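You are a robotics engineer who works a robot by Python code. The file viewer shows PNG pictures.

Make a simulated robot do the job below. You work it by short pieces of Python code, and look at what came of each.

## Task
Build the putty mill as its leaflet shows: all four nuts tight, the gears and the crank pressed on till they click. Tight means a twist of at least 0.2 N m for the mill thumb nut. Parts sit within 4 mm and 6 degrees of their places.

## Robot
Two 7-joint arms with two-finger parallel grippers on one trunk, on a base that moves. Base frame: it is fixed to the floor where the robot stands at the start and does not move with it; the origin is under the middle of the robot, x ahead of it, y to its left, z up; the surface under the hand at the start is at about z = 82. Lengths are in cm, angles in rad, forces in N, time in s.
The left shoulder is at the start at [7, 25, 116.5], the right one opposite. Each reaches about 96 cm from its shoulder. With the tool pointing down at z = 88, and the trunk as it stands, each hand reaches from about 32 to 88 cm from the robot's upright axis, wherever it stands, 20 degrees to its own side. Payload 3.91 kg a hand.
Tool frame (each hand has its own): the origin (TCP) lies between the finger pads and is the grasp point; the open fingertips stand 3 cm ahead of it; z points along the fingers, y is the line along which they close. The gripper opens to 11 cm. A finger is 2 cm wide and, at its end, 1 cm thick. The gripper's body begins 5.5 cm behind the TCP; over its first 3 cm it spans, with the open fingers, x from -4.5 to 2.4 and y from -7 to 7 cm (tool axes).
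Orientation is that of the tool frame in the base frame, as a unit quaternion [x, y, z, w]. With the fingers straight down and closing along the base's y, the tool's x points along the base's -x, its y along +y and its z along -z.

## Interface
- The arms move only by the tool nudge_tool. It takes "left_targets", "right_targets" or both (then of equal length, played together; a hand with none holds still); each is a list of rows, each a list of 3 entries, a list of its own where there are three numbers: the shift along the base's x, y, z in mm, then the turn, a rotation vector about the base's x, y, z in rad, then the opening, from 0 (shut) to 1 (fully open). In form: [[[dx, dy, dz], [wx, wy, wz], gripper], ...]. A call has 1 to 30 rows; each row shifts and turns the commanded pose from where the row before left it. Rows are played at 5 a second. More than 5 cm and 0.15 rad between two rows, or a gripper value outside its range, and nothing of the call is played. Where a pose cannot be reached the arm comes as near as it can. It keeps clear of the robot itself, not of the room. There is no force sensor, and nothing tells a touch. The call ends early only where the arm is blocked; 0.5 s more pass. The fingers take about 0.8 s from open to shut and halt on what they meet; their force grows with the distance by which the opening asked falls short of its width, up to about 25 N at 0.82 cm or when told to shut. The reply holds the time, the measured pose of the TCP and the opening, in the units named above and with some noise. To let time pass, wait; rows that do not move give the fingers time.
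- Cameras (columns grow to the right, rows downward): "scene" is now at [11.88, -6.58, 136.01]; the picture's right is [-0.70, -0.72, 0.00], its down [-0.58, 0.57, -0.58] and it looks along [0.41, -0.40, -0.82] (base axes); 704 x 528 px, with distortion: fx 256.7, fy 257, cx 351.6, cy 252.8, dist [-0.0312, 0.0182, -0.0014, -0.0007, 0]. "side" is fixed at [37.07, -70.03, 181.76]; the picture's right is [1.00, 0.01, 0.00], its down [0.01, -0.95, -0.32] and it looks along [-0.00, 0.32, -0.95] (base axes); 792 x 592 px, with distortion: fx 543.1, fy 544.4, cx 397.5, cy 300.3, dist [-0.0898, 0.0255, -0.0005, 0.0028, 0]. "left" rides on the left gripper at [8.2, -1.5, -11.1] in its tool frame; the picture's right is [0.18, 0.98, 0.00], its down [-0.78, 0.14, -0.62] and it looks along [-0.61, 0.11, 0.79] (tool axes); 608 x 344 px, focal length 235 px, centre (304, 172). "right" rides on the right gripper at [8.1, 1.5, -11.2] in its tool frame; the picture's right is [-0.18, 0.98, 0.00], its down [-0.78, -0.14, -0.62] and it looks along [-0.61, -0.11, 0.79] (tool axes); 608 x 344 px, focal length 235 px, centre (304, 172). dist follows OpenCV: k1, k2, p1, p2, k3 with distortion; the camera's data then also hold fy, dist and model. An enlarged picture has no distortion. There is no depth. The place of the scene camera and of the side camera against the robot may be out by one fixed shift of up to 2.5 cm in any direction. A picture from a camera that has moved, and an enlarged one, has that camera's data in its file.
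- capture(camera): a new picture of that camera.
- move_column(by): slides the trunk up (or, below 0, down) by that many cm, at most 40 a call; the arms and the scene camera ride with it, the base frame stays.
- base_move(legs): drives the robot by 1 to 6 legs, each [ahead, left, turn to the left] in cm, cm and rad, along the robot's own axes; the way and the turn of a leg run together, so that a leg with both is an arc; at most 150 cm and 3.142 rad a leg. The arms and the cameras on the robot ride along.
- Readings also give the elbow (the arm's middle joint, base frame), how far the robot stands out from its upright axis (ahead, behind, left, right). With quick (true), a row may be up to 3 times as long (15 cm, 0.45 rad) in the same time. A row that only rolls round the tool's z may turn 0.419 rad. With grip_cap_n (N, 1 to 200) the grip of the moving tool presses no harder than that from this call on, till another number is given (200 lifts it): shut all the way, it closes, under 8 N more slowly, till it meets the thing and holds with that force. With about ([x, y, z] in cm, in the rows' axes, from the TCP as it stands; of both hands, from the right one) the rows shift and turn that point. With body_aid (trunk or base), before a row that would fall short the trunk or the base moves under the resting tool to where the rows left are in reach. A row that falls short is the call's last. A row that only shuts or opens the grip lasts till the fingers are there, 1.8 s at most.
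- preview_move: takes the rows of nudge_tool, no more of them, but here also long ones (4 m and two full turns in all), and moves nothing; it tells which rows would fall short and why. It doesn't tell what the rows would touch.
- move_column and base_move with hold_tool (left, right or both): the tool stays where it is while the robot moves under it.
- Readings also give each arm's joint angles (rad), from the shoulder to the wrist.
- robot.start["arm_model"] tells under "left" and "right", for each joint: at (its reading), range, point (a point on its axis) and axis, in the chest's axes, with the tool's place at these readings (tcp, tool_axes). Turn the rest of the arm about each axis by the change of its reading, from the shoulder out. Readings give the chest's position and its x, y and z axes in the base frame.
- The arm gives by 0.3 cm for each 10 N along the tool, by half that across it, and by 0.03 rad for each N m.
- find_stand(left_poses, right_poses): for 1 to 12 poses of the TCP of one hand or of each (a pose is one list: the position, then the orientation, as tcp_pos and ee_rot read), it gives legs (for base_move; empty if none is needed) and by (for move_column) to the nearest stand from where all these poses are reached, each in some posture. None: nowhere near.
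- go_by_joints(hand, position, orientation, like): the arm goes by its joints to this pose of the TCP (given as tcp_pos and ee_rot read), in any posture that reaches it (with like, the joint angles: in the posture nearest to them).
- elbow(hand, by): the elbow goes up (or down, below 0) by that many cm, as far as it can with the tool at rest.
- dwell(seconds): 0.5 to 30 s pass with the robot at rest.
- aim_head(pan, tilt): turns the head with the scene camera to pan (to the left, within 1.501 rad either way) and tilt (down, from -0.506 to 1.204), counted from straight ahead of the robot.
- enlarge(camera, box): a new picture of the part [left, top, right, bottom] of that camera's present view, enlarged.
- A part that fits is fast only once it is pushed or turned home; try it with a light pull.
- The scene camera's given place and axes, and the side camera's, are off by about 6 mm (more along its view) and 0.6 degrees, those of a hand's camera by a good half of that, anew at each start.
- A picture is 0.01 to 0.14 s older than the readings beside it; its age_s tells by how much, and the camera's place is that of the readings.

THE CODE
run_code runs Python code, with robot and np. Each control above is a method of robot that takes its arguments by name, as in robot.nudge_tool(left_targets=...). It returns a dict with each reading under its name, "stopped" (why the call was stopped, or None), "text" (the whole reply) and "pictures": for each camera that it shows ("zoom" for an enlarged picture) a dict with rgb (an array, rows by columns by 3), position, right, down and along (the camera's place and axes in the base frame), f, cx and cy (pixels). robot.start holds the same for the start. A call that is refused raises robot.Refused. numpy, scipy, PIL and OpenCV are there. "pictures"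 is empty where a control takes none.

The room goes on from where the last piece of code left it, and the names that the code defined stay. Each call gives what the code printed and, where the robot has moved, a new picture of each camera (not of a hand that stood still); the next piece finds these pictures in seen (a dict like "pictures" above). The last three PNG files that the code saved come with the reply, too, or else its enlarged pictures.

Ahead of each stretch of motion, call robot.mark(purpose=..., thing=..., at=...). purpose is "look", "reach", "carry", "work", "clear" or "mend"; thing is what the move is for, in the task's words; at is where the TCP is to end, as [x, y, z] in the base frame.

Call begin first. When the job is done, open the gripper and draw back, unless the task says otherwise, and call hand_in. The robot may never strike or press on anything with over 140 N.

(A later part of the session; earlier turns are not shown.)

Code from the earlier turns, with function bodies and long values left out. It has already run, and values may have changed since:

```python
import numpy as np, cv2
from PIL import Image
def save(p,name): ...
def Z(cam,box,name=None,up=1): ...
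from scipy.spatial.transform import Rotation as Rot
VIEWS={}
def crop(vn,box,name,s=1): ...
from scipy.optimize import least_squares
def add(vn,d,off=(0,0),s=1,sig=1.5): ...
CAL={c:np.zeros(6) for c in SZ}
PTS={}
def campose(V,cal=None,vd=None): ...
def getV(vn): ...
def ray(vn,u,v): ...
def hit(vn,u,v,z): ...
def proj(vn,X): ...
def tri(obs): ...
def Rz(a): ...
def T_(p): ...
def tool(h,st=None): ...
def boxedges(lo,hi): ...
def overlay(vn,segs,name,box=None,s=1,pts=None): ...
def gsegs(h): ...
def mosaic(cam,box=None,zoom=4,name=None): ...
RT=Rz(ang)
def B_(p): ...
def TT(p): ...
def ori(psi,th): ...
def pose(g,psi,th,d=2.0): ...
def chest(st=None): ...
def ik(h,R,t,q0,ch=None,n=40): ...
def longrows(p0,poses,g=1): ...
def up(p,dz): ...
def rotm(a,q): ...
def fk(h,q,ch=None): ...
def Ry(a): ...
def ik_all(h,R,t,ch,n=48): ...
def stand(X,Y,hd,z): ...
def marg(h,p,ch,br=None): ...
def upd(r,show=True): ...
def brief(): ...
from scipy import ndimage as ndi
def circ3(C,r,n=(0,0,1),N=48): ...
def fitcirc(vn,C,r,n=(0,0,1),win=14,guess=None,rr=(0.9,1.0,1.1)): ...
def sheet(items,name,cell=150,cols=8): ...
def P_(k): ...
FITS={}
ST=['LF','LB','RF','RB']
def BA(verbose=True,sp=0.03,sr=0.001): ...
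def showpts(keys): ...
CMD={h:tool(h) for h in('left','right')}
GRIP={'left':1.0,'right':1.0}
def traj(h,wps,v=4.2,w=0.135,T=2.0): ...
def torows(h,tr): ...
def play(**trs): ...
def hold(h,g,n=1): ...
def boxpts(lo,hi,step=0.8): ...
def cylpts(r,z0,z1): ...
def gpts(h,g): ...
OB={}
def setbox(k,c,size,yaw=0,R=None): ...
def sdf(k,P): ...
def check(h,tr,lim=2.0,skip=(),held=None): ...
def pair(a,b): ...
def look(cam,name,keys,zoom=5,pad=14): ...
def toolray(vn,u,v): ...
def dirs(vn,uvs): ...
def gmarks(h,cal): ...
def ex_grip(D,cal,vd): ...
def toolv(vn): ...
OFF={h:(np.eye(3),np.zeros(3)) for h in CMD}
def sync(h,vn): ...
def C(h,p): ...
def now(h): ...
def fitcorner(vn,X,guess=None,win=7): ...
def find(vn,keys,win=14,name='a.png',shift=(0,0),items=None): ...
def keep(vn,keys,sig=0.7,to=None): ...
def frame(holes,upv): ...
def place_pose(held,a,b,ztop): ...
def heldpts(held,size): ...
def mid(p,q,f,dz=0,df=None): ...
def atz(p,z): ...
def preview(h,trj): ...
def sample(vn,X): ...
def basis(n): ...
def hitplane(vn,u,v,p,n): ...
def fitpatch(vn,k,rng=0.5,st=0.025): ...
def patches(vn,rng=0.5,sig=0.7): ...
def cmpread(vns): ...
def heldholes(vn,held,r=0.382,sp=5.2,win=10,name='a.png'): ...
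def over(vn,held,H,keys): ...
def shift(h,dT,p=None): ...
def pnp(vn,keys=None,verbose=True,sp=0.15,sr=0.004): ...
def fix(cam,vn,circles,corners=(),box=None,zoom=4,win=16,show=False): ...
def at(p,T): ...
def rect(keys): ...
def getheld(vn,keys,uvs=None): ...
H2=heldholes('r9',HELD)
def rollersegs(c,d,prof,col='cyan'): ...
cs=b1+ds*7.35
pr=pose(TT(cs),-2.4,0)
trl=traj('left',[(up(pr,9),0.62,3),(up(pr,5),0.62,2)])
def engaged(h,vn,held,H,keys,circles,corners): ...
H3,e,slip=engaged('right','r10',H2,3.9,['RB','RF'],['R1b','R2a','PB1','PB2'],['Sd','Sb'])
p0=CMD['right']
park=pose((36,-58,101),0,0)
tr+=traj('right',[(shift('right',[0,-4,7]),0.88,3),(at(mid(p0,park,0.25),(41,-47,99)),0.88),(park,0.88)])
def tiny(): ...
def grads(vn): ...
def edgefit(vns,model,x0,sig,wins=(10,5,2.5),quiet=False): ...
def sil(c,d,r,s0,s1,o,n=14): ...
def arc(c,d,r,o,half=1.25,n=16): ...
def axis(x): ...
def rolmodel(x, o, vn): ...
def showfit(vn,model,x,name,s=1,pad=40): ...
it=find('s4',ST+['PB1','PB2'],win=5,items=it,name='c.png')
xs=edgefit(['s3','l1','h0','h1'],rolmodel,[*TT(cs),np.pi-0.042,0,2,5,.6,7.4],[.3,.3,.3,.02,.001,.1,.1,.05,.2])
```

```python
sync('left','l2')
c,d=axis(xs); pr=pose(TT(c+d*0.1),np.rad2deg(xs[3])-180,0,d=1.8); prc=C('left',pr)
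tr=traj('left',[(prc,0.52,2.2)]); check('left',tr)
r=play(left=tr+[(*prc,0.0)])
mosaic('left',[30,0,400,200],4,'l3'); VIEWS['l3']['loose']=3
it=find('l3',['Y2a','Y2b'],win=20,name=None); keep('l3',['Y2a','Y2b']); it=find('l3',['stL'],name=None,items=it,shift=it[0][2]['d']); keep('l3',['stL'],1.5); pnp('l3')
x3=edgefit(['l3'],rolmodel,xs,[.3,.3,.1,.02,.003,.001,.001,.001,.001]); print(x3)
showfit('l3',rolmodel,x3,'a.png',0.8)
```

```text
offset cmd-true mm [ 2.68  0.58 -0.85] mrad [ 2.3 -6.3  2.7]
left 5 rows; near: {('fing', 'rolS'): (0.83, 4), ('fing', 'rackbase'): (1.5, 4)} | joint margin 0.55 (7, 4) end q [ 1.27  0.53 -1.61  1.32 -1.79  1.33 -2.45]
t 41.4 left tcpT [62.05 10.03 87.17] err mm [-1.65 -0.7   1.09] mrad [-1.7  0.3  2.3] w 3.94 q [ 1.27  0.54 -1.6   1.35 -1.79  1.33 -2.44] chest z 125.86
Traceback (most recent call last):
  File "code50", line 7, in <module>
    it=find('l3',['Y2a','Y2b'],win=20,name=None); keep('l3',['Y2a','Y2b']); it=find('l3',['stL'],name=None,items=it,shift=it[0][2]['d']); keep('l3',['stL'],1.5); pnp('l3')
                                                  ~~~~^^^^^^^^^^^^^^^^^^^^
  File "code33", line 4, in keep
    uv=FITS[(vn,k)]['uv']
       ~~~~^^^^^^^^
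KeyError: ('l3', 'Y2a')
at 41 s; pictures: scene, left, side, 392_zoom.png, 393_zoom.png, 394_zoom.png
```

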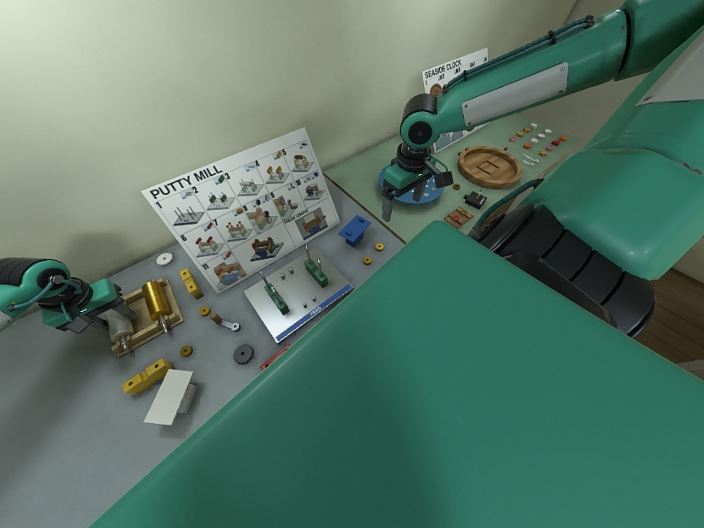

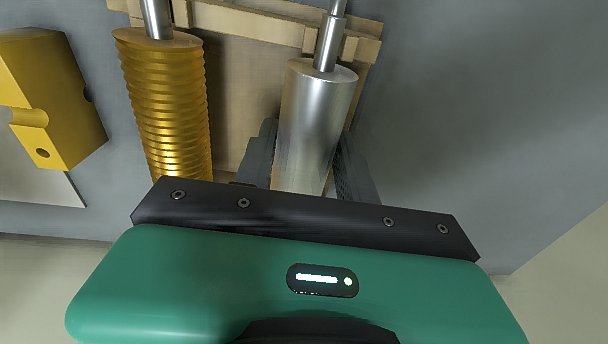

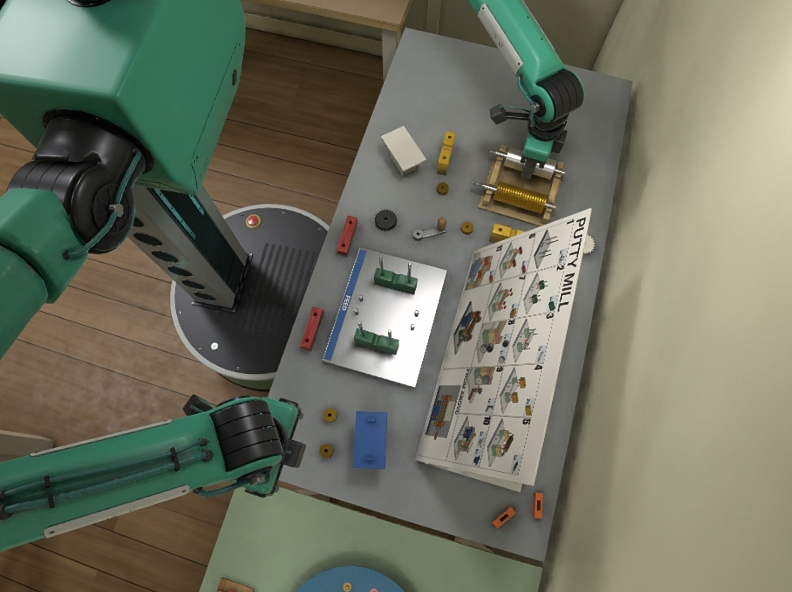

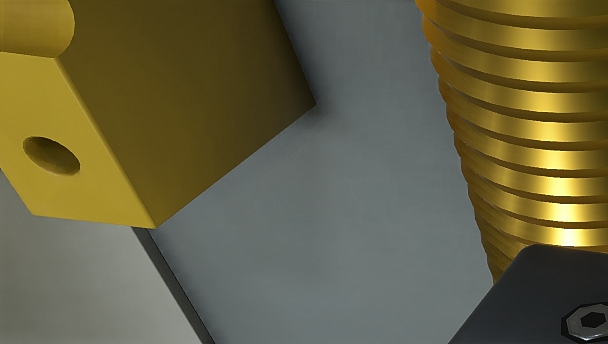

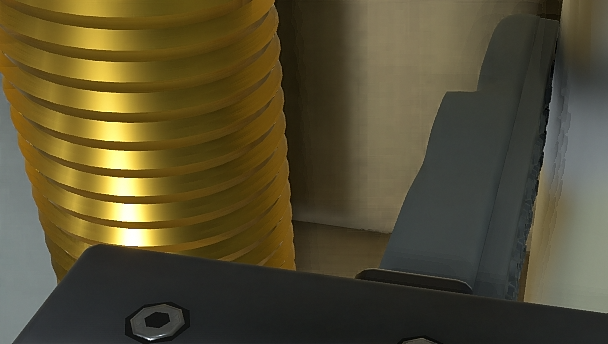

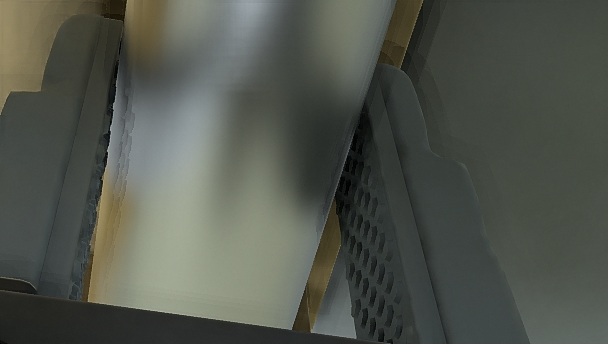

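```python
_mosaic=mosaic
def mosaic(*a,**k):
    V=_mosaic(*a,**k); tiny(); return V
it=find('l3',['Y2b'],win=20,name=None); keep('l3',['Y2b']); pnp('l3')
def rolmodel2(x,o,vn):
    c,d=axis(x); r,hl,rj,sh=x[5:9]
    return sil(c,d,r,1.5,hl-.3,o)+[arc(c+d*hl,d,r,o),arc(c+d*sh,d,rj,o,1.0,6)]+sil(c,d,rj,hl+.4,sh-.3,o,8)
x3=edgefit(['l3'],rolmodel2,xs,[.3,.3,.1,.02,.003,.001,.001,.001,.001]); print(x3)
R,t=toolv('l3'); c,d=axis(x3); RH=dict(c=R.T@(c-t),d=R.T@d); print(RH)
MC=np.mean([PTS[k] for k in ST],0); MY=PTS['LF']+PTS['LB']-PTS['RF']-PTS['RB']; MY[2]=0; MY/=np.linalg.norm(MY); MX=np.cross(MY,[0,0,1]); print(TT(MC),TT(MY))
def rolpose(RH,z,R0):
    R=Rot.align_vectors([-MY],[R0@RH['d']])[0].as_matrix()@R0; return R,np.r_[MC[:2],z]-R@RH['c']
OB.pop('rolS'); sync('left','l3')
def rolpts(RH,tip):
    a,b,n=basis(RH['d']); P=np.vstack([cylpts(2,-5,5),cylpts(.6,-7.4,tip)]); return P@np.stack([a,b,n])+RH['c']
ph=C('left',rolpose(RH,89.9,ori(90,0))); p0=CMD['left']
tr=traj('left',[(up(p0,6),0,2.2),(at(mid(p0,ph,0.35),(52,0,101)),0,3.6),(atz(mid(p0,ph,0.9,df=1),102),0,3.6),(atz(ph,98),0,3),(ph,0,2.2)])
check('left',tr,held=rolpts(RH,8.7),lim=2.5); preview('left',tr+[(*up(ph,-3),0)])
```

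```text
l3 pnp 1 pts, median err 0.03 [] [-1.1 -0.2 -0.2] [-0.   1.  -1.5]
edges 64 inl 0.89 med 0.11
[62.025 10.055 85.318  3.092  0.001  1.997  4.992  0.6    7.43 ]
{'c': array([-0.088,  0.001,  1.893]), 'd': array([ 1.   ,  0.004, -0.007])}
[ 42.56  -28.728  95.306] [-0.002  1.     0.   ]
offset cmd-true mm [ 2.89  0.42 -1.49] mrad [ 2.3  0.6 -0.9]
left 22 rows; near: {('fing', 'rackbase'): (2.1, 0), ('held', 'table'): (1.91, 0), ('held', 'rackbase'): (1.21, 0), ('held', 'rackA'): (-0.16, 0), ('held', 'rackB'): (-0.13, 0), ('held', 'LB'): (0.2, 17), ('held', 'LF'): (0.99, 18), ('held', 'RF'): (1.04, 19), ('held', 'RB'): (0.9, 19), ('held', 'G1'): (0.68, 21), ('held', 'G2'): (0.69, 21)} | joint margin 0.28 (2, 21) end q [ 1.23 -0.12 -1.62  1.49 -1.9   1.54 -0.03]
preview: every row is in reach
at 41 s; pictures: scene, side
```

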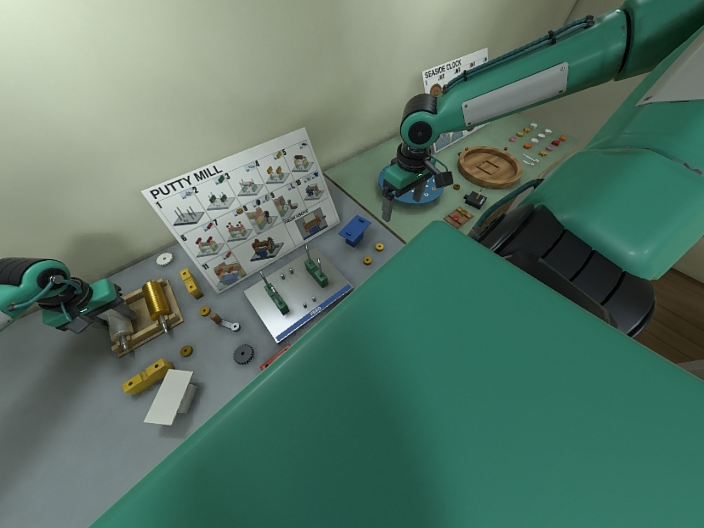

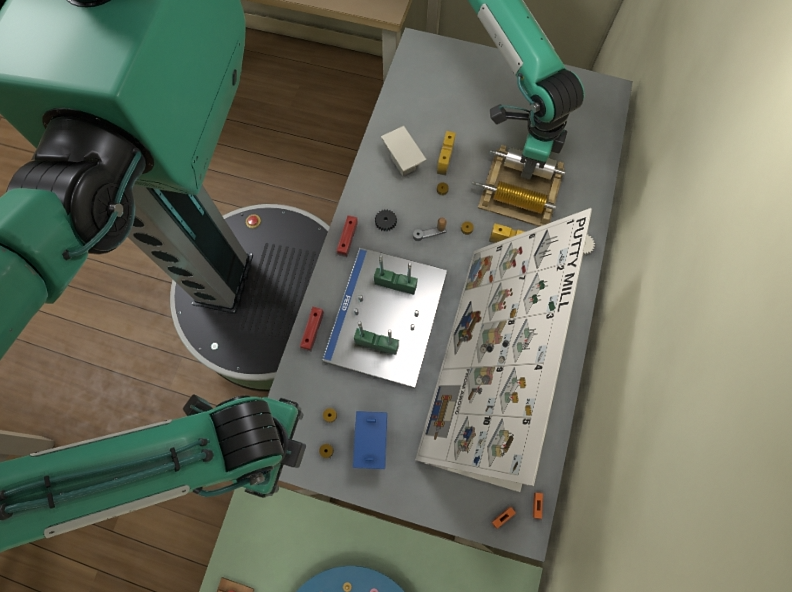

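```python
tr=traj('left',[(up(p0,6),0,2.2),(at(mid(p0,ph,0.35),(52,0,101)),0,3.6),(atz(mid(p0,ph,0.85,df=1),103),0,3.6),(atz(ph,101.5),0,3),(ph,0,2.4)])
check('left',tr,held=rolpts(RH,8.7),lim=1.5,skip=('rackA','rackB'))
robot.mark(purpose='carry',thing='smooth roller',at=list(up(ph,-2.8)[1]))
r=play(left=tr)
fix('left','l4',['R2a','R2b','PF1','PF2','PB1','PB2'],['Sb','Sd'],box=[0,0,608,230],zoom=4,win=22,show=True)
mosaic('side',[325,250,445,385],6,'s5')
R,t=toolv('l4'); c=R@RH['c']+t; d=TT(R@RH['d']); x0=[*TT(c),np.arctan2(d[1],d[0]),np.arcsin(d[2]),*xs[5:]]; print(np.array(x0))
x4=edgefit(['l4'],rolmodel2,x0,[.3,.3,.1,.02,.02,.001,.001,.001,.001]); print(x4, TT(MC))
showfit('l4',rolmodel2,x4,'a.png',0.8,pad=250); showfit('s5',rolmodel,x4,'c.png',1.3,pad=100)
```

```text
left 24 rows; near: {('held', 'rackbase'): (1.2, 0), ('held', 'LF'): (1.0, 20), ('held', 'LB'): (0.86, 23), ('held', 'RF'): (1.04, 20), ('held', 'RB'): (0.9, 20), ('held', 'G1'): (0.68, 23), ('held', 'G2'): (0.69, 23)} | joint margin 0.28 (2, 23) end q [ 1.24 -0.12 -1.63  1.49 -1.9   1.54 -0.03]
t 46.5 left tcpT [ 42.62 -28.79  91.69] err mm [-2.26 -0.01  0.47] mrad [ 4.6 -1.5 -1.4] w 3.94 q [ 1.26 -0.11 -1.65  1.52 -1.88  1.52 -0.01] chest z 126.03
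l4 pnp 9 pts, median err 0.11 [] [ 1.3 -1.4  0. ] [-0.1  1.   0.1]
[ 42.685 -28.665  89.846  -1.573  -0.005   1.997   4.992   0.6     7.43 ]
edges 63 inl 0.98 med 0.10
[ 42.684 -28.666  89.846  -1.573  -0.005   1.998   4.992   0.6     7.43 ] [ 42.56  -28.728  95.306]
at 47 s; pictures: scene, left, side, t.png, a.png, c.png
```

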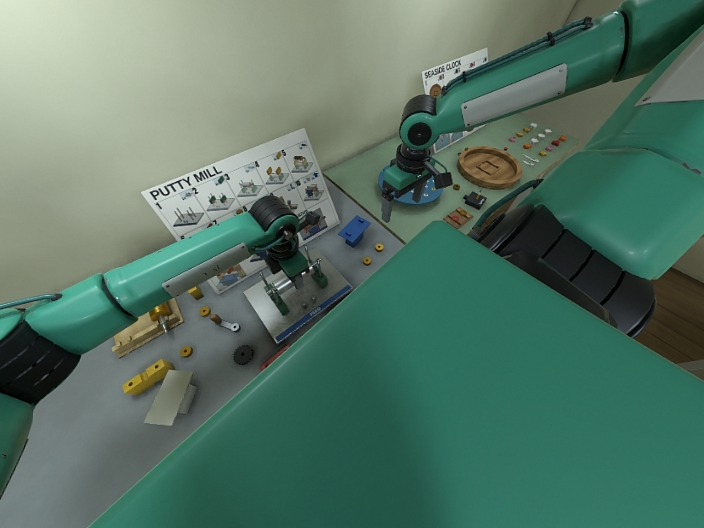

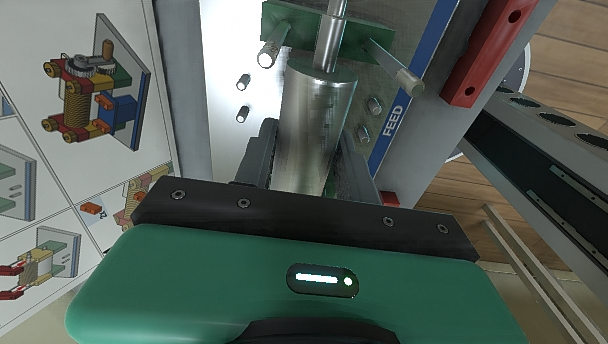

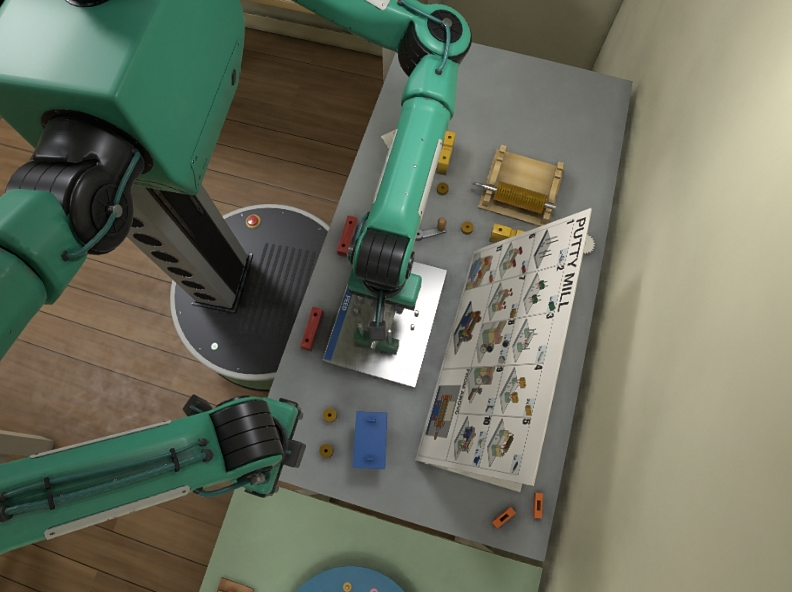

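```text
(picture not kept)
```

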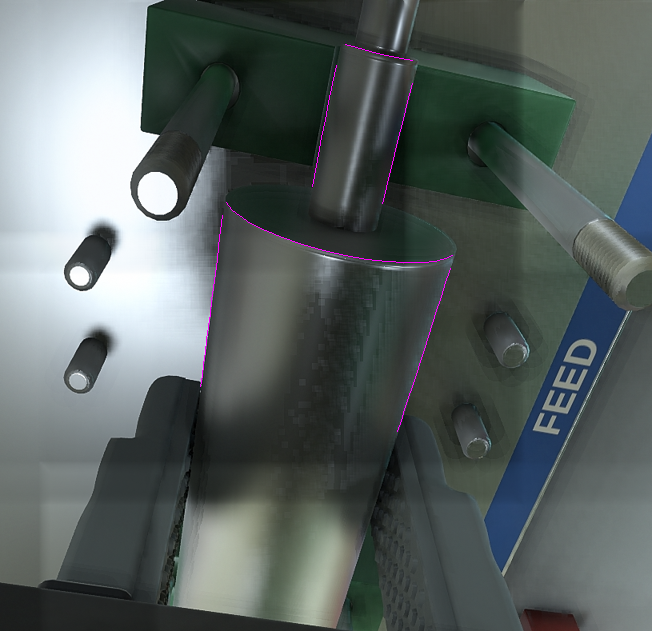

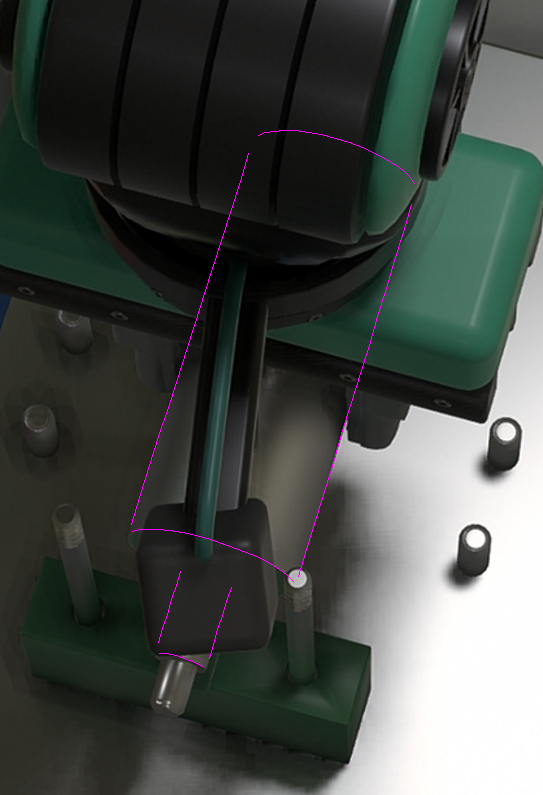

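```python
r=play(left=traj('left',[(shift('left',[-0.11,-0.07,-0.5]),0,0.7),(shift('left',[-0.11,-0.07,-2.8]),0,0.7)],T=1.5))
fix('left','l5',['R2a','R2b','PF1','PF2','PB1','PB2','RB'],['Sb','Sd'],box=[0,0,608,230],zoom=3,win=22)
R,t=toolv('l5'); c=R@RH['c']+t; d=TT(R@RH['d']); x0=[*TT(c),np.arctan2(d[1],d[0]),np.arcsin(d[2]),*xs[5:]]; print(np.array(x0))
x4=edgefit(['l5'],rolmodel2,x0,[.3,.3,.1,.02,.02,.001,.001,.001,.001]); print(x4)
showfit('l5',rolmodel2,x4,'a.png',1,pad=200)
```

```text
t 48.0 left tcpT [ 42.53 -28.88  88.95] err mm [-2.07 -0.18  1.07] mrad [-3.9 -2.6 -1.4] w 3.94 q [ 1.22 -0.11 -1.68  1.49 -1.92  1.48 -0.02] chest z 126.04
l5 pnp 8 pts, median err 0.20 [] [ 0.4 -1.5  0.4] [-0.   2.6 -1.6]
[ 42.528 -28.798  87.094  -1.572  -0.      1.997   4.992   0.6     7.43 ]
edges 63 inl 0.78 med 0.23
[ 42.525 -28.8    87.108  -1.57   -0.      1.997   4.992   0.6     7.43 ]
at 48 s; pictures: scene, left, side, t.png, a.png
```

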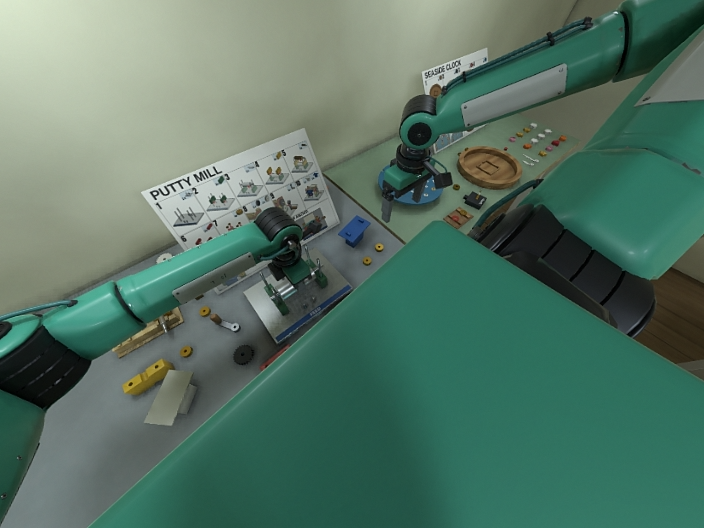

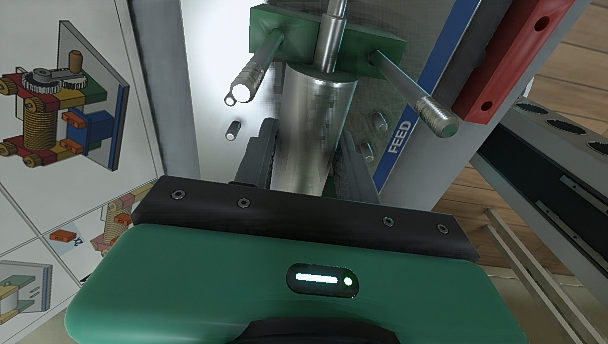

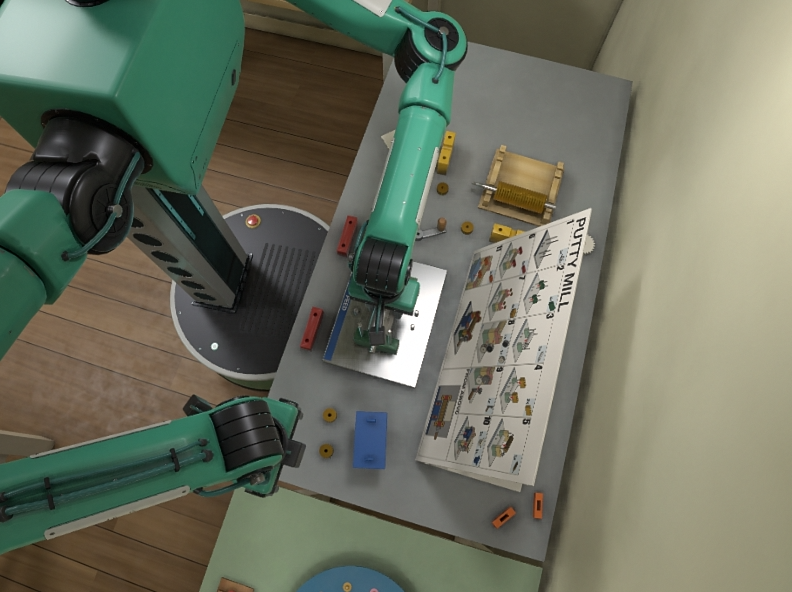

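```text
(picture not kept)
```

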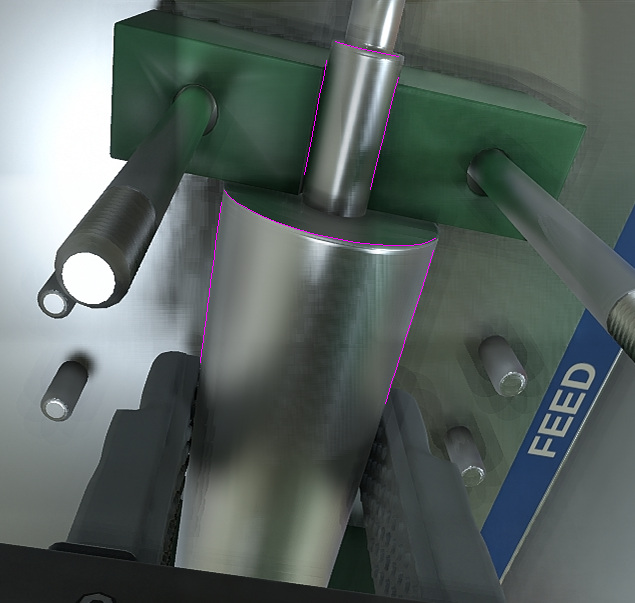

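```python
sd=BA(False); print(CAL['left'],CAL['right']); showpts(ST+['Y1a','Y1b','Y2a','Y2b','tcor'])
setbox('rolS',(42.55,-28.8,87.05),(4,10,4)); setbox('axS',(42.55,-29.4,87.05),(1.2,16,1.2))
sync('left','l5')
c,a,_=pair('Y2a','Y2b'); pg=pose(c-[0,0,1.3],a+90,32); pgc=C('left',pg); p0=CMD['left']; hv=(pgc[0],pgc[1]+B_([0,0.8,5]))
tr0=hold('left',0.55); GRIP['left']=0.55
tr0+=traj('left',[(up(p0,11.5),0.6,3.2)],T=2)[:-1]
tr=hold('left',0.55)+traj('left',[(up(p0,11.5),0.6,3.2),(at(mid(p0,hv,0.6),(50,-8,101)),0.8),(at(hv,(60,-2.5,96.5)),0.9),(hv,0.9,2.5)])
check('left',tr,lim=2.5); check('left',[(*pgc,0.88)],lim=2.5)
```

```text
[-0.095  0.409 -0.416  0.003 -0.003 -0.004] [-0.36   0.097 -0.356 -0.001  0.005 -0.003]
LF [ 39.93 -22.53  95.31]; LB [ 45.13 -22.53  95.31]; RF [ 39.96 -34.91  95.31]; RB [ 45.15 -34.9   95.31]; Y1a [44.61 11.09 86.07]; Y1b [44.77  5.9  86.07]; Y2a [59.32 -6.92 86.07]; Y2b [64.5  -7.   86.07]; tcor [ 25.68 -62.99  81.82]
offset cmd-true mm [ 2.4   0.2  -1.22] mrad [1.7 2.3 2.1]
left 17 rows; near: {('body', 'LF'): (1.6, 0), ('body', 'LB'): (1.58, 0), ('fing', 'PF1'): (1.39, 0), ('fing', 'PF2'): (1.38, 0), ('fing', 'PB1'): (1.21, 0), ('fing', 'PB2'): (1.18, 0), ('fing', 'rolS'): (0.83, 0), ('fing', 'axS'): (2.23, 0), ('fing', 'LF'): (2.11, 6), ('fing', 'Y2'): (2.27, 16)} | joint margin 0.28 (2, 0) end q [ 1.11  0.42 -1.3   1.31 -1.55  1.17 -0.94]
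left 1 rows; near: {('body', 'rolG'): (2.08, 0), ('fing', 'table'): (1.4, 0), ('fing', 'Y2'): (0.54, 0), ('fing', 'nB'): (2.09, 0)} | joint margin 0.79 (2, 0) end q [ 1.11  0.39 -1.42  1.23 -1.49  1.06 -1.  ]
at 48 s; pictures: none, as the robot has not moved
```

```python
robot.mark(purpose='clear',thing='smooth roller',at=list(up(p0,11.5)[1]))
r=play(left=tr[:1])
robot.mark(purpose='reach',thing='yellow block',at=list(pgc[1]))
r=play(left=tr[1:])
fix('left','l6',['Y2a','Y2b','gW','nB','nA','crank','gK'],['stL'],box=[0,0,608,230],zoom=4,win=22,show=True)
sheet([('l6',k,FITS[('l6',k)]) for k in['Y2a','Y2b','gW','nB','nA','crank','gK'] if ('l6',k) in FITS],'a.png')
sync('left','l6')
```

```text
t 48.6 left tcpT [ 42.55 -28.9   88.95] err mm [-1.9  -0.44  1.07] mrad [-3.9 -2.6 -1.4] w 6.05 q [ 1.22 -0.12 -1.68  1.48 -1.92  1.48 -0.02] chest z 126.04
t 52.2 left tcpT [62.1  -5.08 91.53] err mm [-0.66  0.02  1.86] mrad [ 4.1  1.2 -3. ] w 9.97 q [ 1.1   0.43 -1.28  1.33 -1.57  1.18 -0.92] chest z 125.92
l6 pnp 6 pts, median err 0.23 [] [-0.7 -0.1 -0.4] [3.7 1.1 1.2]
offset cmd-true mm [ 1.32 -0.06 -0.55] mrad [-6.5 -4.   4.1]
at 52 s; pictures: scene, left, side, t.png, b.png, a.png
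```

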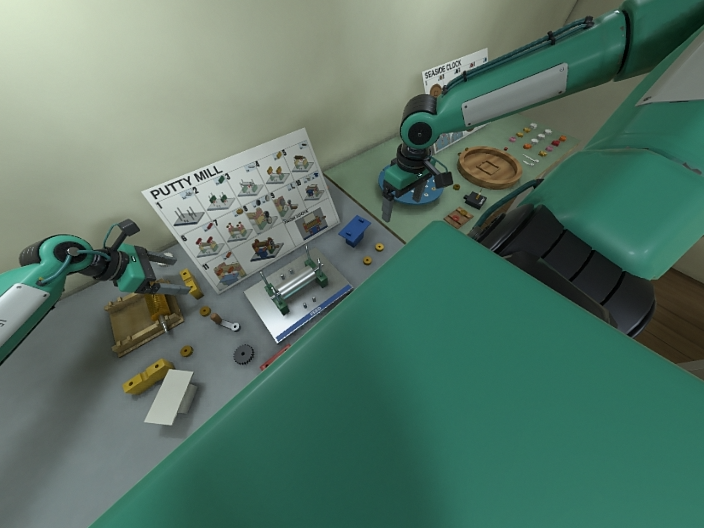

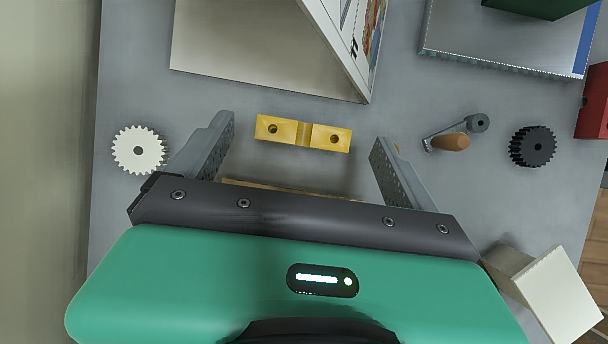

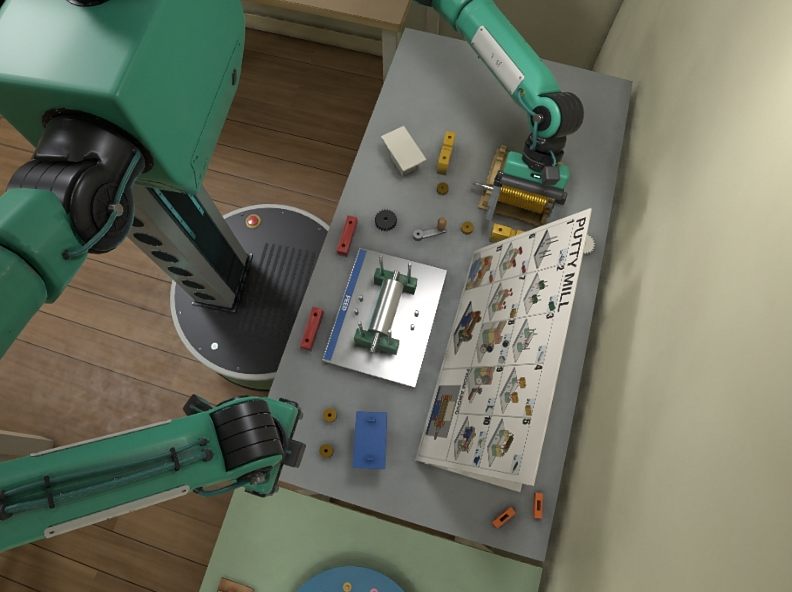

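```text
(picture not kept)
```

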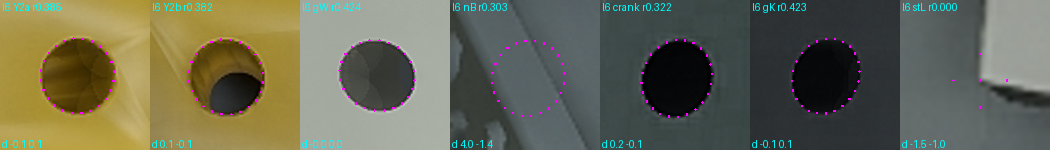

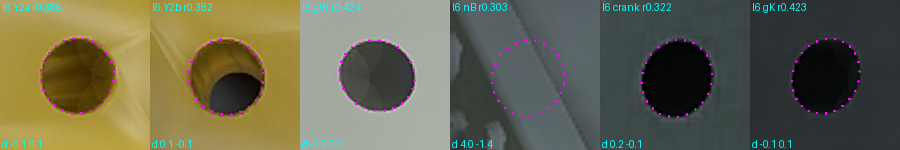

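```python
pgc=C('left',pg)
r=play(left=traj('left',[(pgc,0.88,2.5)])+[(*pgc,0.0)])
fix('left','l7',['gW','crank','gK'],['stL'],box=[40,0,608,200],zoom=4,win=22)
it=find('l7',['Y2a','Y2b'],win=22); HELD=getheld('l7',['Y2b','Y2a']); OB.pop('Y2')
sync('left','l7'); HY=4.24
ph=C('left',place_pose(HELD,PTS['RB'],PTS['RF'],PTS['RF'][2]+0.7+HY)); p0=CMD['left']
tr=traj('left',[(shift('left',[-0.3,0.8,5]),0,2.5),(at(mid(p0,ph,0.3),(53,-6,100)),),(at(ph,TT(ph[1])+[1,10,3.5]),),(at(ph,TT(ph[1])+[0,1,2.5]),),(ph,0,2)])
check('left',tr,held=heldpts(HELD,(8.2,2,HY)),lim=2.5); preview('left',tr+[(*up(ph,-d),0) for d in(3,6,9)])
```

```text
t 54.4 left tcpT [61.88 -5.78 86.48] err mm [-1.74  1.28  0.69] mrad [5.7 1.9 3.8] w 7.98 q [ 1.04  0.4  -1.3   1.27 -1.59  1.11 -0.97] chest z 125.92
l7 pnp 3 pts, median err 0.09 [] [0.  0.2 0.5] [0.6 1.2 1.7]
spacing 5.183323466059961
{'holes': array([[ 0.767, -2.605,  1.003],
       [ 0.743,  2.59 ,  0.978]]), 'up': array([ 0.531, -0.002, -0.847])}
offset cmd-true mm [ 1.57 -1.1  -0.63] mrad [-5.1 -2.5 -3. ]
left 16 rows; near: {('fing', 'table'): (2.13, 0), ('held', 'table'): (0.52, 0), ('held', 'RF'): (0.6, 15), ('held', 'RB'): (0.62, 15)} | joint margin 0.41 (2, 15) end q [ 1.19  0.01 -1.43  1.68 -1.93  1.17 -0.04]
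preview: every row is in reach
at 54 s; pictures: scene, left, side, t.png, a.png
```

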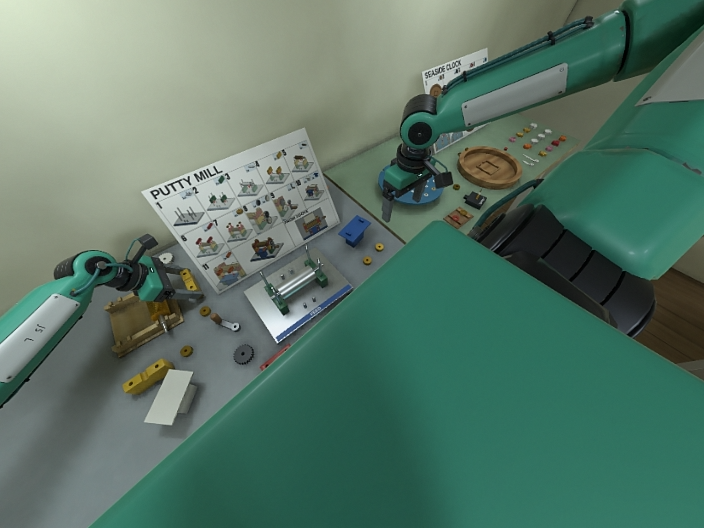

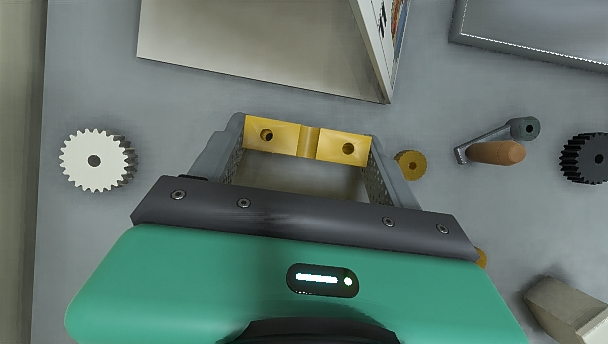

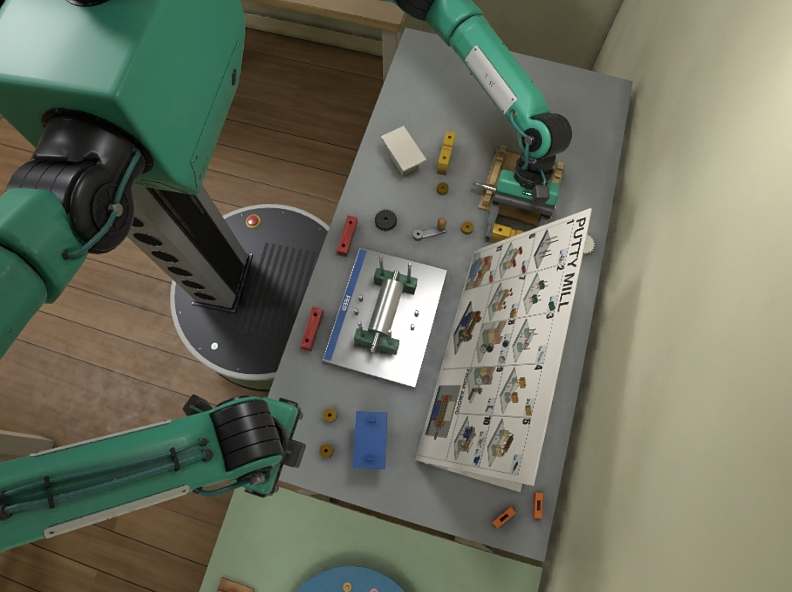

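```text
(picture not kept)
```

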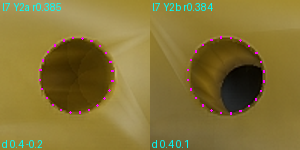

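```python
OFF['left']=(Rot.from_rotvec(B_([-0.002,0,0])).as_matrix(),B_([0.17,0,-0.09]))
ph=C('left',place_pose(HELD,PTS['RB'],PTS['RF'],PTS['RF'][2]+0.7+HY))
tr=traj('left',[(shift('left',[-0.3,0.8,5]),0,2.5),(at(mid(p0,ph,0.3),(53,-6,100)),),(at(ph,TT(ph[1])+[1,10,3.5]),),(at(ph,TT(ph[1])+[0,1,2.5]),),(ph,0,2)])
robot.mark(purpose='carry',thing='yellow block',at=list(up(ph,-8.9)[1]))
r=play(left=tr)
MK=['R2a','R2b','R1a','R1b','PF1','PF2','PB1','PB2','nC','nD']
fix('left','l8',MK,['Sb','Sd'],box=[0,0,560,230],zoom=4,win=18)
H2=heldholes('l8',HELD); over('l8',H2,HY,['RB','RF'])
```

```text
t 58.1 left tcpT [ 42.49 -33.72 100.67] err mm [-2.21  0.15  0.72] mrad [ 4.   2.5 -0.3] w 7.98 q [ 1.18  0.01 -1.42  1.7  -1.93  1.19 -0.03] chest z 125.87
l8 pnp 13 pts, median err 0.22 [] [ 1.   1.  -0.4] [ 0.5  0.1 -0.1]
slip mm (tool) [[0.05, 0.0, 0.03], [0.05, -0.01, 0.03]] spacing 5.194157190076797
RB bottom hole - stud top mm [-1.07  0.84  6.92]
RF bottom hole - stud top mm [-1.11  0.96  7.01]
tilt mrad [ 1.5 -0.6]
at 58 s; pictures: scene, left, side, t.png, a.png
```

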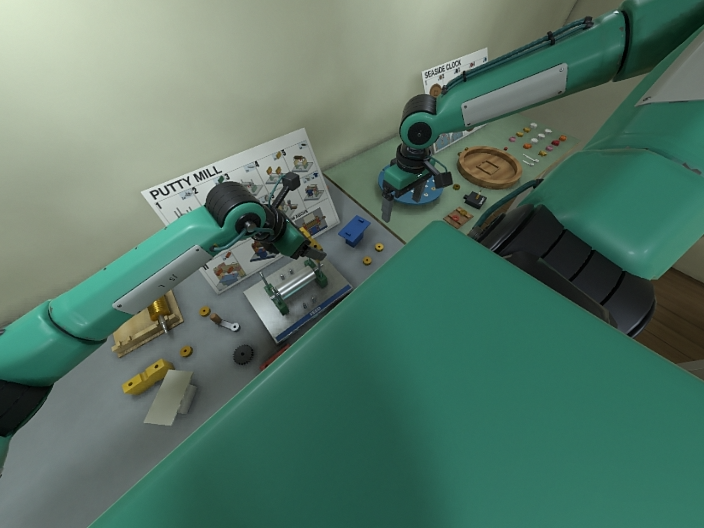

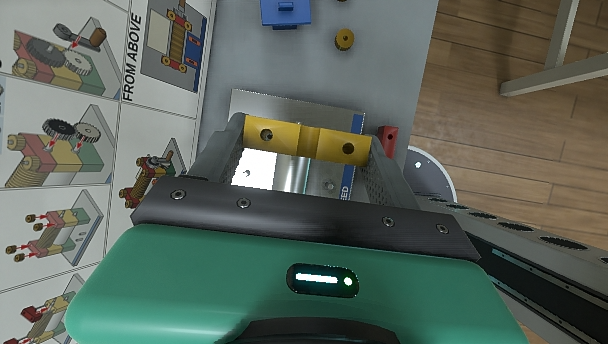

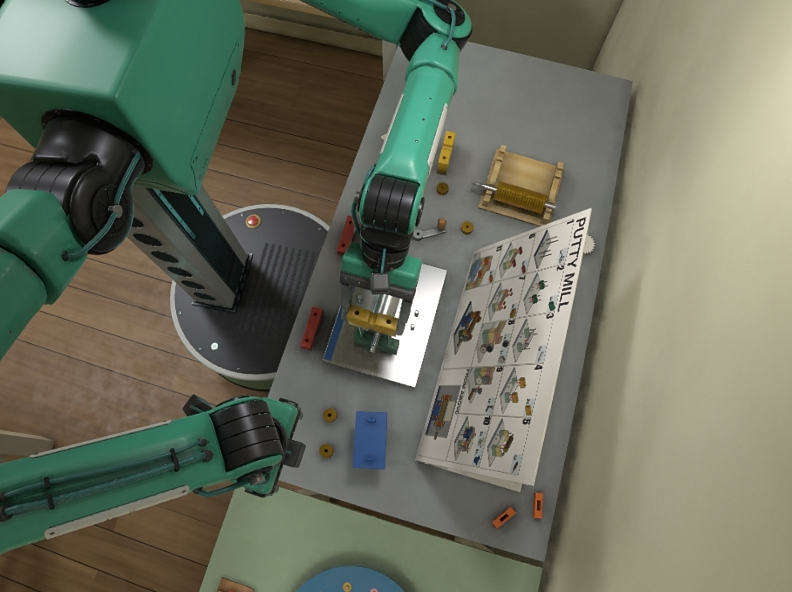

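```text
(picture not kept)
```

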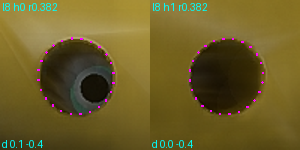

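```python
def slide(h,vn,held,H,keys,e0,depth,bias=(0,0),first=2.2,marks=None):
    g=GRIP[h]
    play(**{h:traj(h,[(shift(h,[-e0[0],-e0[1],-0.3]),g,0.6),(shift(h,[-e0[0],-e0[1],-first]),g,0.8)],T=1.5)})
    fix(h,vn,marks or MK,['Sb','Sd'],zoom=3,box=[0,0,608,225]); H3=heldholes(vn,held,win=6); over(vn,H3,H,keys)
    R,t=toolv(vn); HW=H3['holes']@R.T+t; e=TT((HW-R@H3['up']*H-np.array([P_(k) for k in keys])).mean(0)); slip=np.abs(H3['holes']-held['holes']).max()
    if e[2]<e0[2]-first+0.25 and slip<0.07:
        D=-(depth+e[2]); x,y=bias[0]-e[0],bias[1]-e[1]
        w=[(shift(h,[x,y,-1.5]),g,1.8),(shift(h,[x,y,D+1]),g,2)] if D<-3 else []
        play(**{h:traj(h,w+[(shift(h,[x,y,D]),g,0.8)],T=1.5)})
    else: print('NOT ENGAGED')
    return H3
H3=slide('left','l9',H2,HY,['RB','RF'],(-0.109,0.09,0.7),8.24,bias=(0,-0.02))
fix('left','l10',MK+['RB'],['Sb','Sd'],zoom=3,box=[0,0,608,225]); H4=heldholes('l10',H3,win=3); over('l10',H3,HY,['RB','RF'])
```

```text
t 59.4 left tcpT [ 42.68 -33.85  98.59] err mm [-1.31 -0.18  1.92] mrad [ 4.   2.5 -0.3] w 7.98 q [ 1.16  0.02 -1.45  1.68 -1.95  1.16 -0.04] chest z 125.87
l9 pnp 10 pts, median err 0.16 [] [-1.   1.2  0.4] [-0.7  0.5 -0.6]
slip mm (tool) [[-0.0, -0.05, -0.0], [0.02, -0.04, 0.01]] spacing 5.195003294615637
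RB bottom hole - stud top mm [  0.9    0.17 -14.82]
RF bottom hole - stud top mm [  0.85   0.24 -14.68]
tilt mrad [ 2.5 -1.3]
t 60.8 left tcpT [ 42.64 -33.82  91.97] err mm [-0.93  0.51  3.37] mrad [ 1.8 -1.3 -2.1] w 7.98 q [ 1.07  0.02 -1.52  1.62 -2.02  1.07 -0.09] chest z 125.88
l10 pnp 8 pts, median err 0.26 [('PF2', 2.7)] [ 0.5  0.7 -0.2] [ 0.5 -0.4 -1.3]
slip mm (tool) [[-0.37, 0.83, -0.24], [-0.06, 0.01, -0.04]] spacing 5.111963293970533
RB bottom hole - stud top mm [ -0.26  -0.09 -80.95]
RF bottom hole - stud top mm [ -0.31   0.02 -80.97]
tilt mrad [-0.7  0.4]
at 61 s; pictures: scene, left, side, t.png, a.png
```

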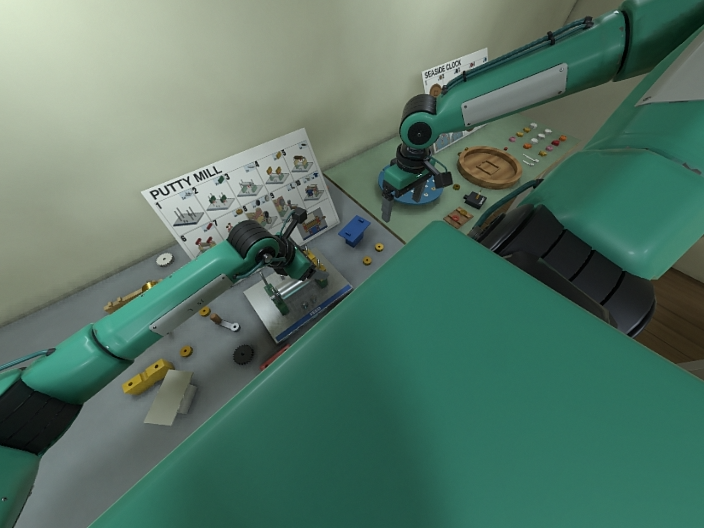

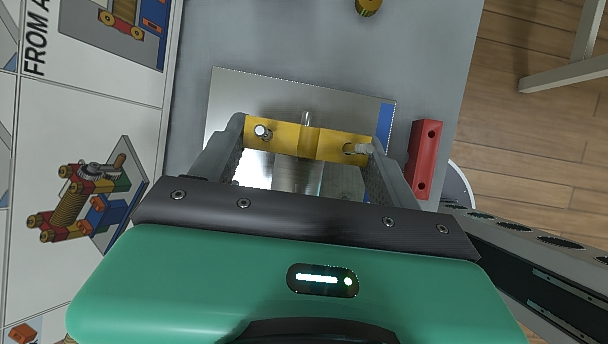

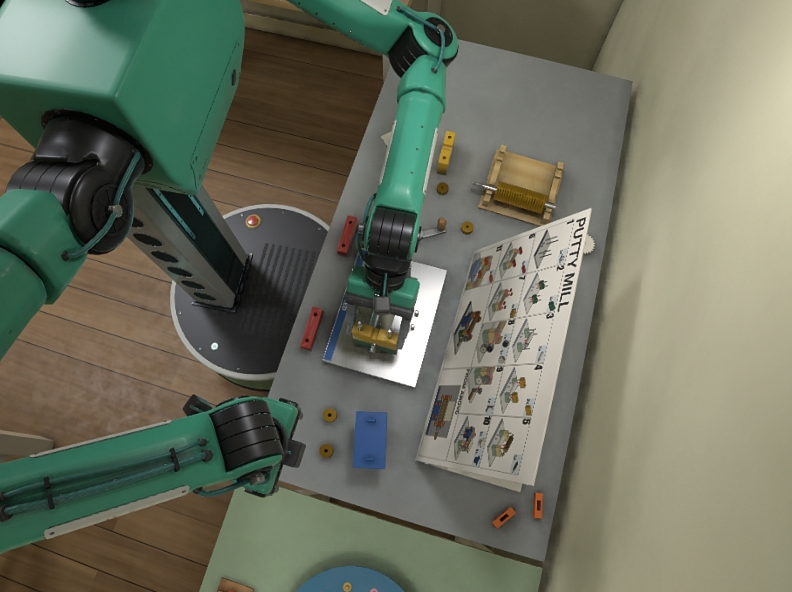

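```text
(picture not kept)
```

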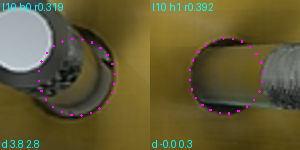

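```python
setbox('Y2',(42.56,-34.9,89.3),(8.2,2,4.24))
c,a,_=pair('Y1a','Y1b'); pg=pose(c-[0,0,1.3],a+90,30); pgc=C('left',pg); p0=CMD['left']; hv=up(pgc,5)
tr=hold('left',0.88); GRIP['left']=0.88
tr+=traj('left',[(shift('left',[0,2,8]),0.88,3),(at(mid(p0,hv,0.3),(42.8,-20,101)),0.9),(at(mid(p0,hv,0.9),(45.5,5,97)),0.9),(hv,0.9,2.5)])
check('left',tr,lim=2.0); check('left',[(*pgc,0.88)],lim=2.0)
robot.mark(purpose='clear',thing='yellow block',at=list(p0[1]+B_([0,2,8])))
r=play(left=tr[:1])
robot.mark(purpose='reach',thing='yellow block',at=list(pgc[1]))
r=play(left=tr[1:])
fix('left','l11',['Y1a','Y1b','nB','nA','crank','gK','R1a','R1b'],[],box=[0,0,500,230],zoom=4,win=22)
sync('left','l11')
mosaic('side',[345,270,425,365],6,'s6'); overlay('s6',[([a,b],'cyan') for z in(83.19,87.09,91.33) for a,b in [(B_([38.46,-35.91,z]),B_([46.66,-35.91,z]))]],'a.png',s=1.5)
```

```text
left 19 rows; near: {('fing', 'RF'): (1.83, 3), ('fing', 'G2'): (1.58, 0), ('fing', 'Y2'): (0.55, 0)} | joint margin 0.25 (6, 16) end q [ 1.18  0.64 -1.48  1.6  -1.47  1.76 -2.22]
left 1 rows; near: {('fing', 'table'): (1.45, 0), ('fing', 'Y1'): (0.68, 0), ('fing', 'nA'): (0.72, 0)} | joint margin 0.36 (6, 0) end q [ 1.18  0.61 -1.6   1.53 -1.48  1.64 -2.27]
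t 61.6 left tcpT [ 42.5  -33.89  91.78] err mm [-2.27 -0.26  1.47] mrad [ 1.8 -1.3 -2.1] w 9.68 q [ 1.07  0.02 -1.52  1.62 -2.02  1.07 -0.1 ] chest z 125.87
t 65.6 left tcpT [45.48  8.58 91.41] err mm [-3.79  0.59 -0.02] mrad [-2.7 -1.1  3. ] w 9.88 q [ 1.17  0.65 -1.46  1.63 -1.48  1.76 -2.2 ] chest z 126.07
l11 pnp 5 pts, median err 0.37 [] [ 1.5 -0.3  0.3] [ 0.6  1.8 -2. ]
offset cmd-true mm [ 1.94 -0.99 -1.27] mrad [ 4.6  0.7 -3.6]
at 66 s; pictures: scene, left, side, t.png, a.png
```

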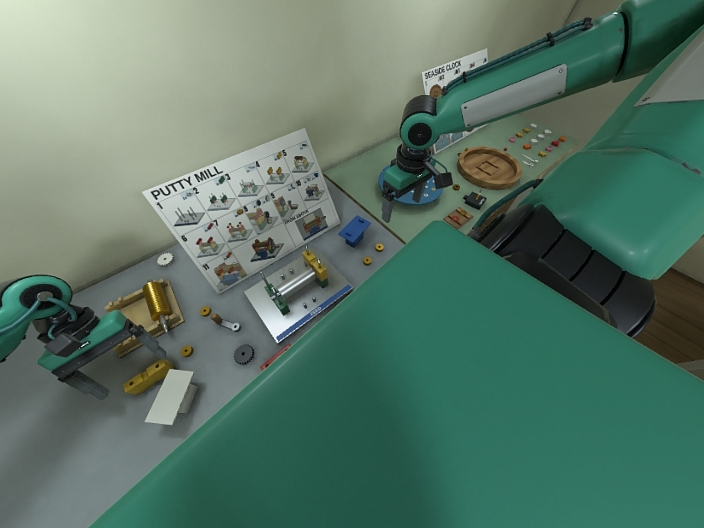

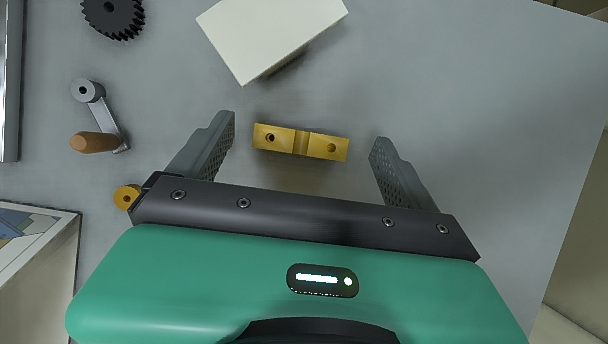

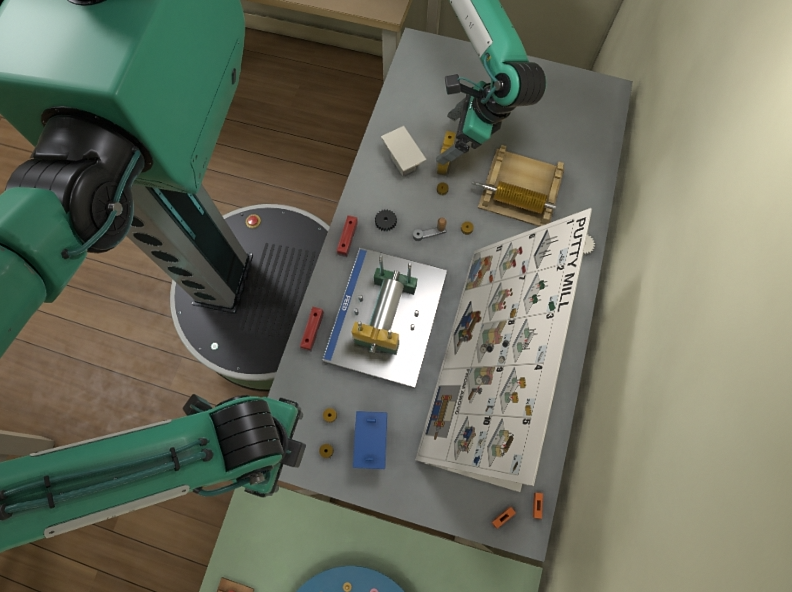

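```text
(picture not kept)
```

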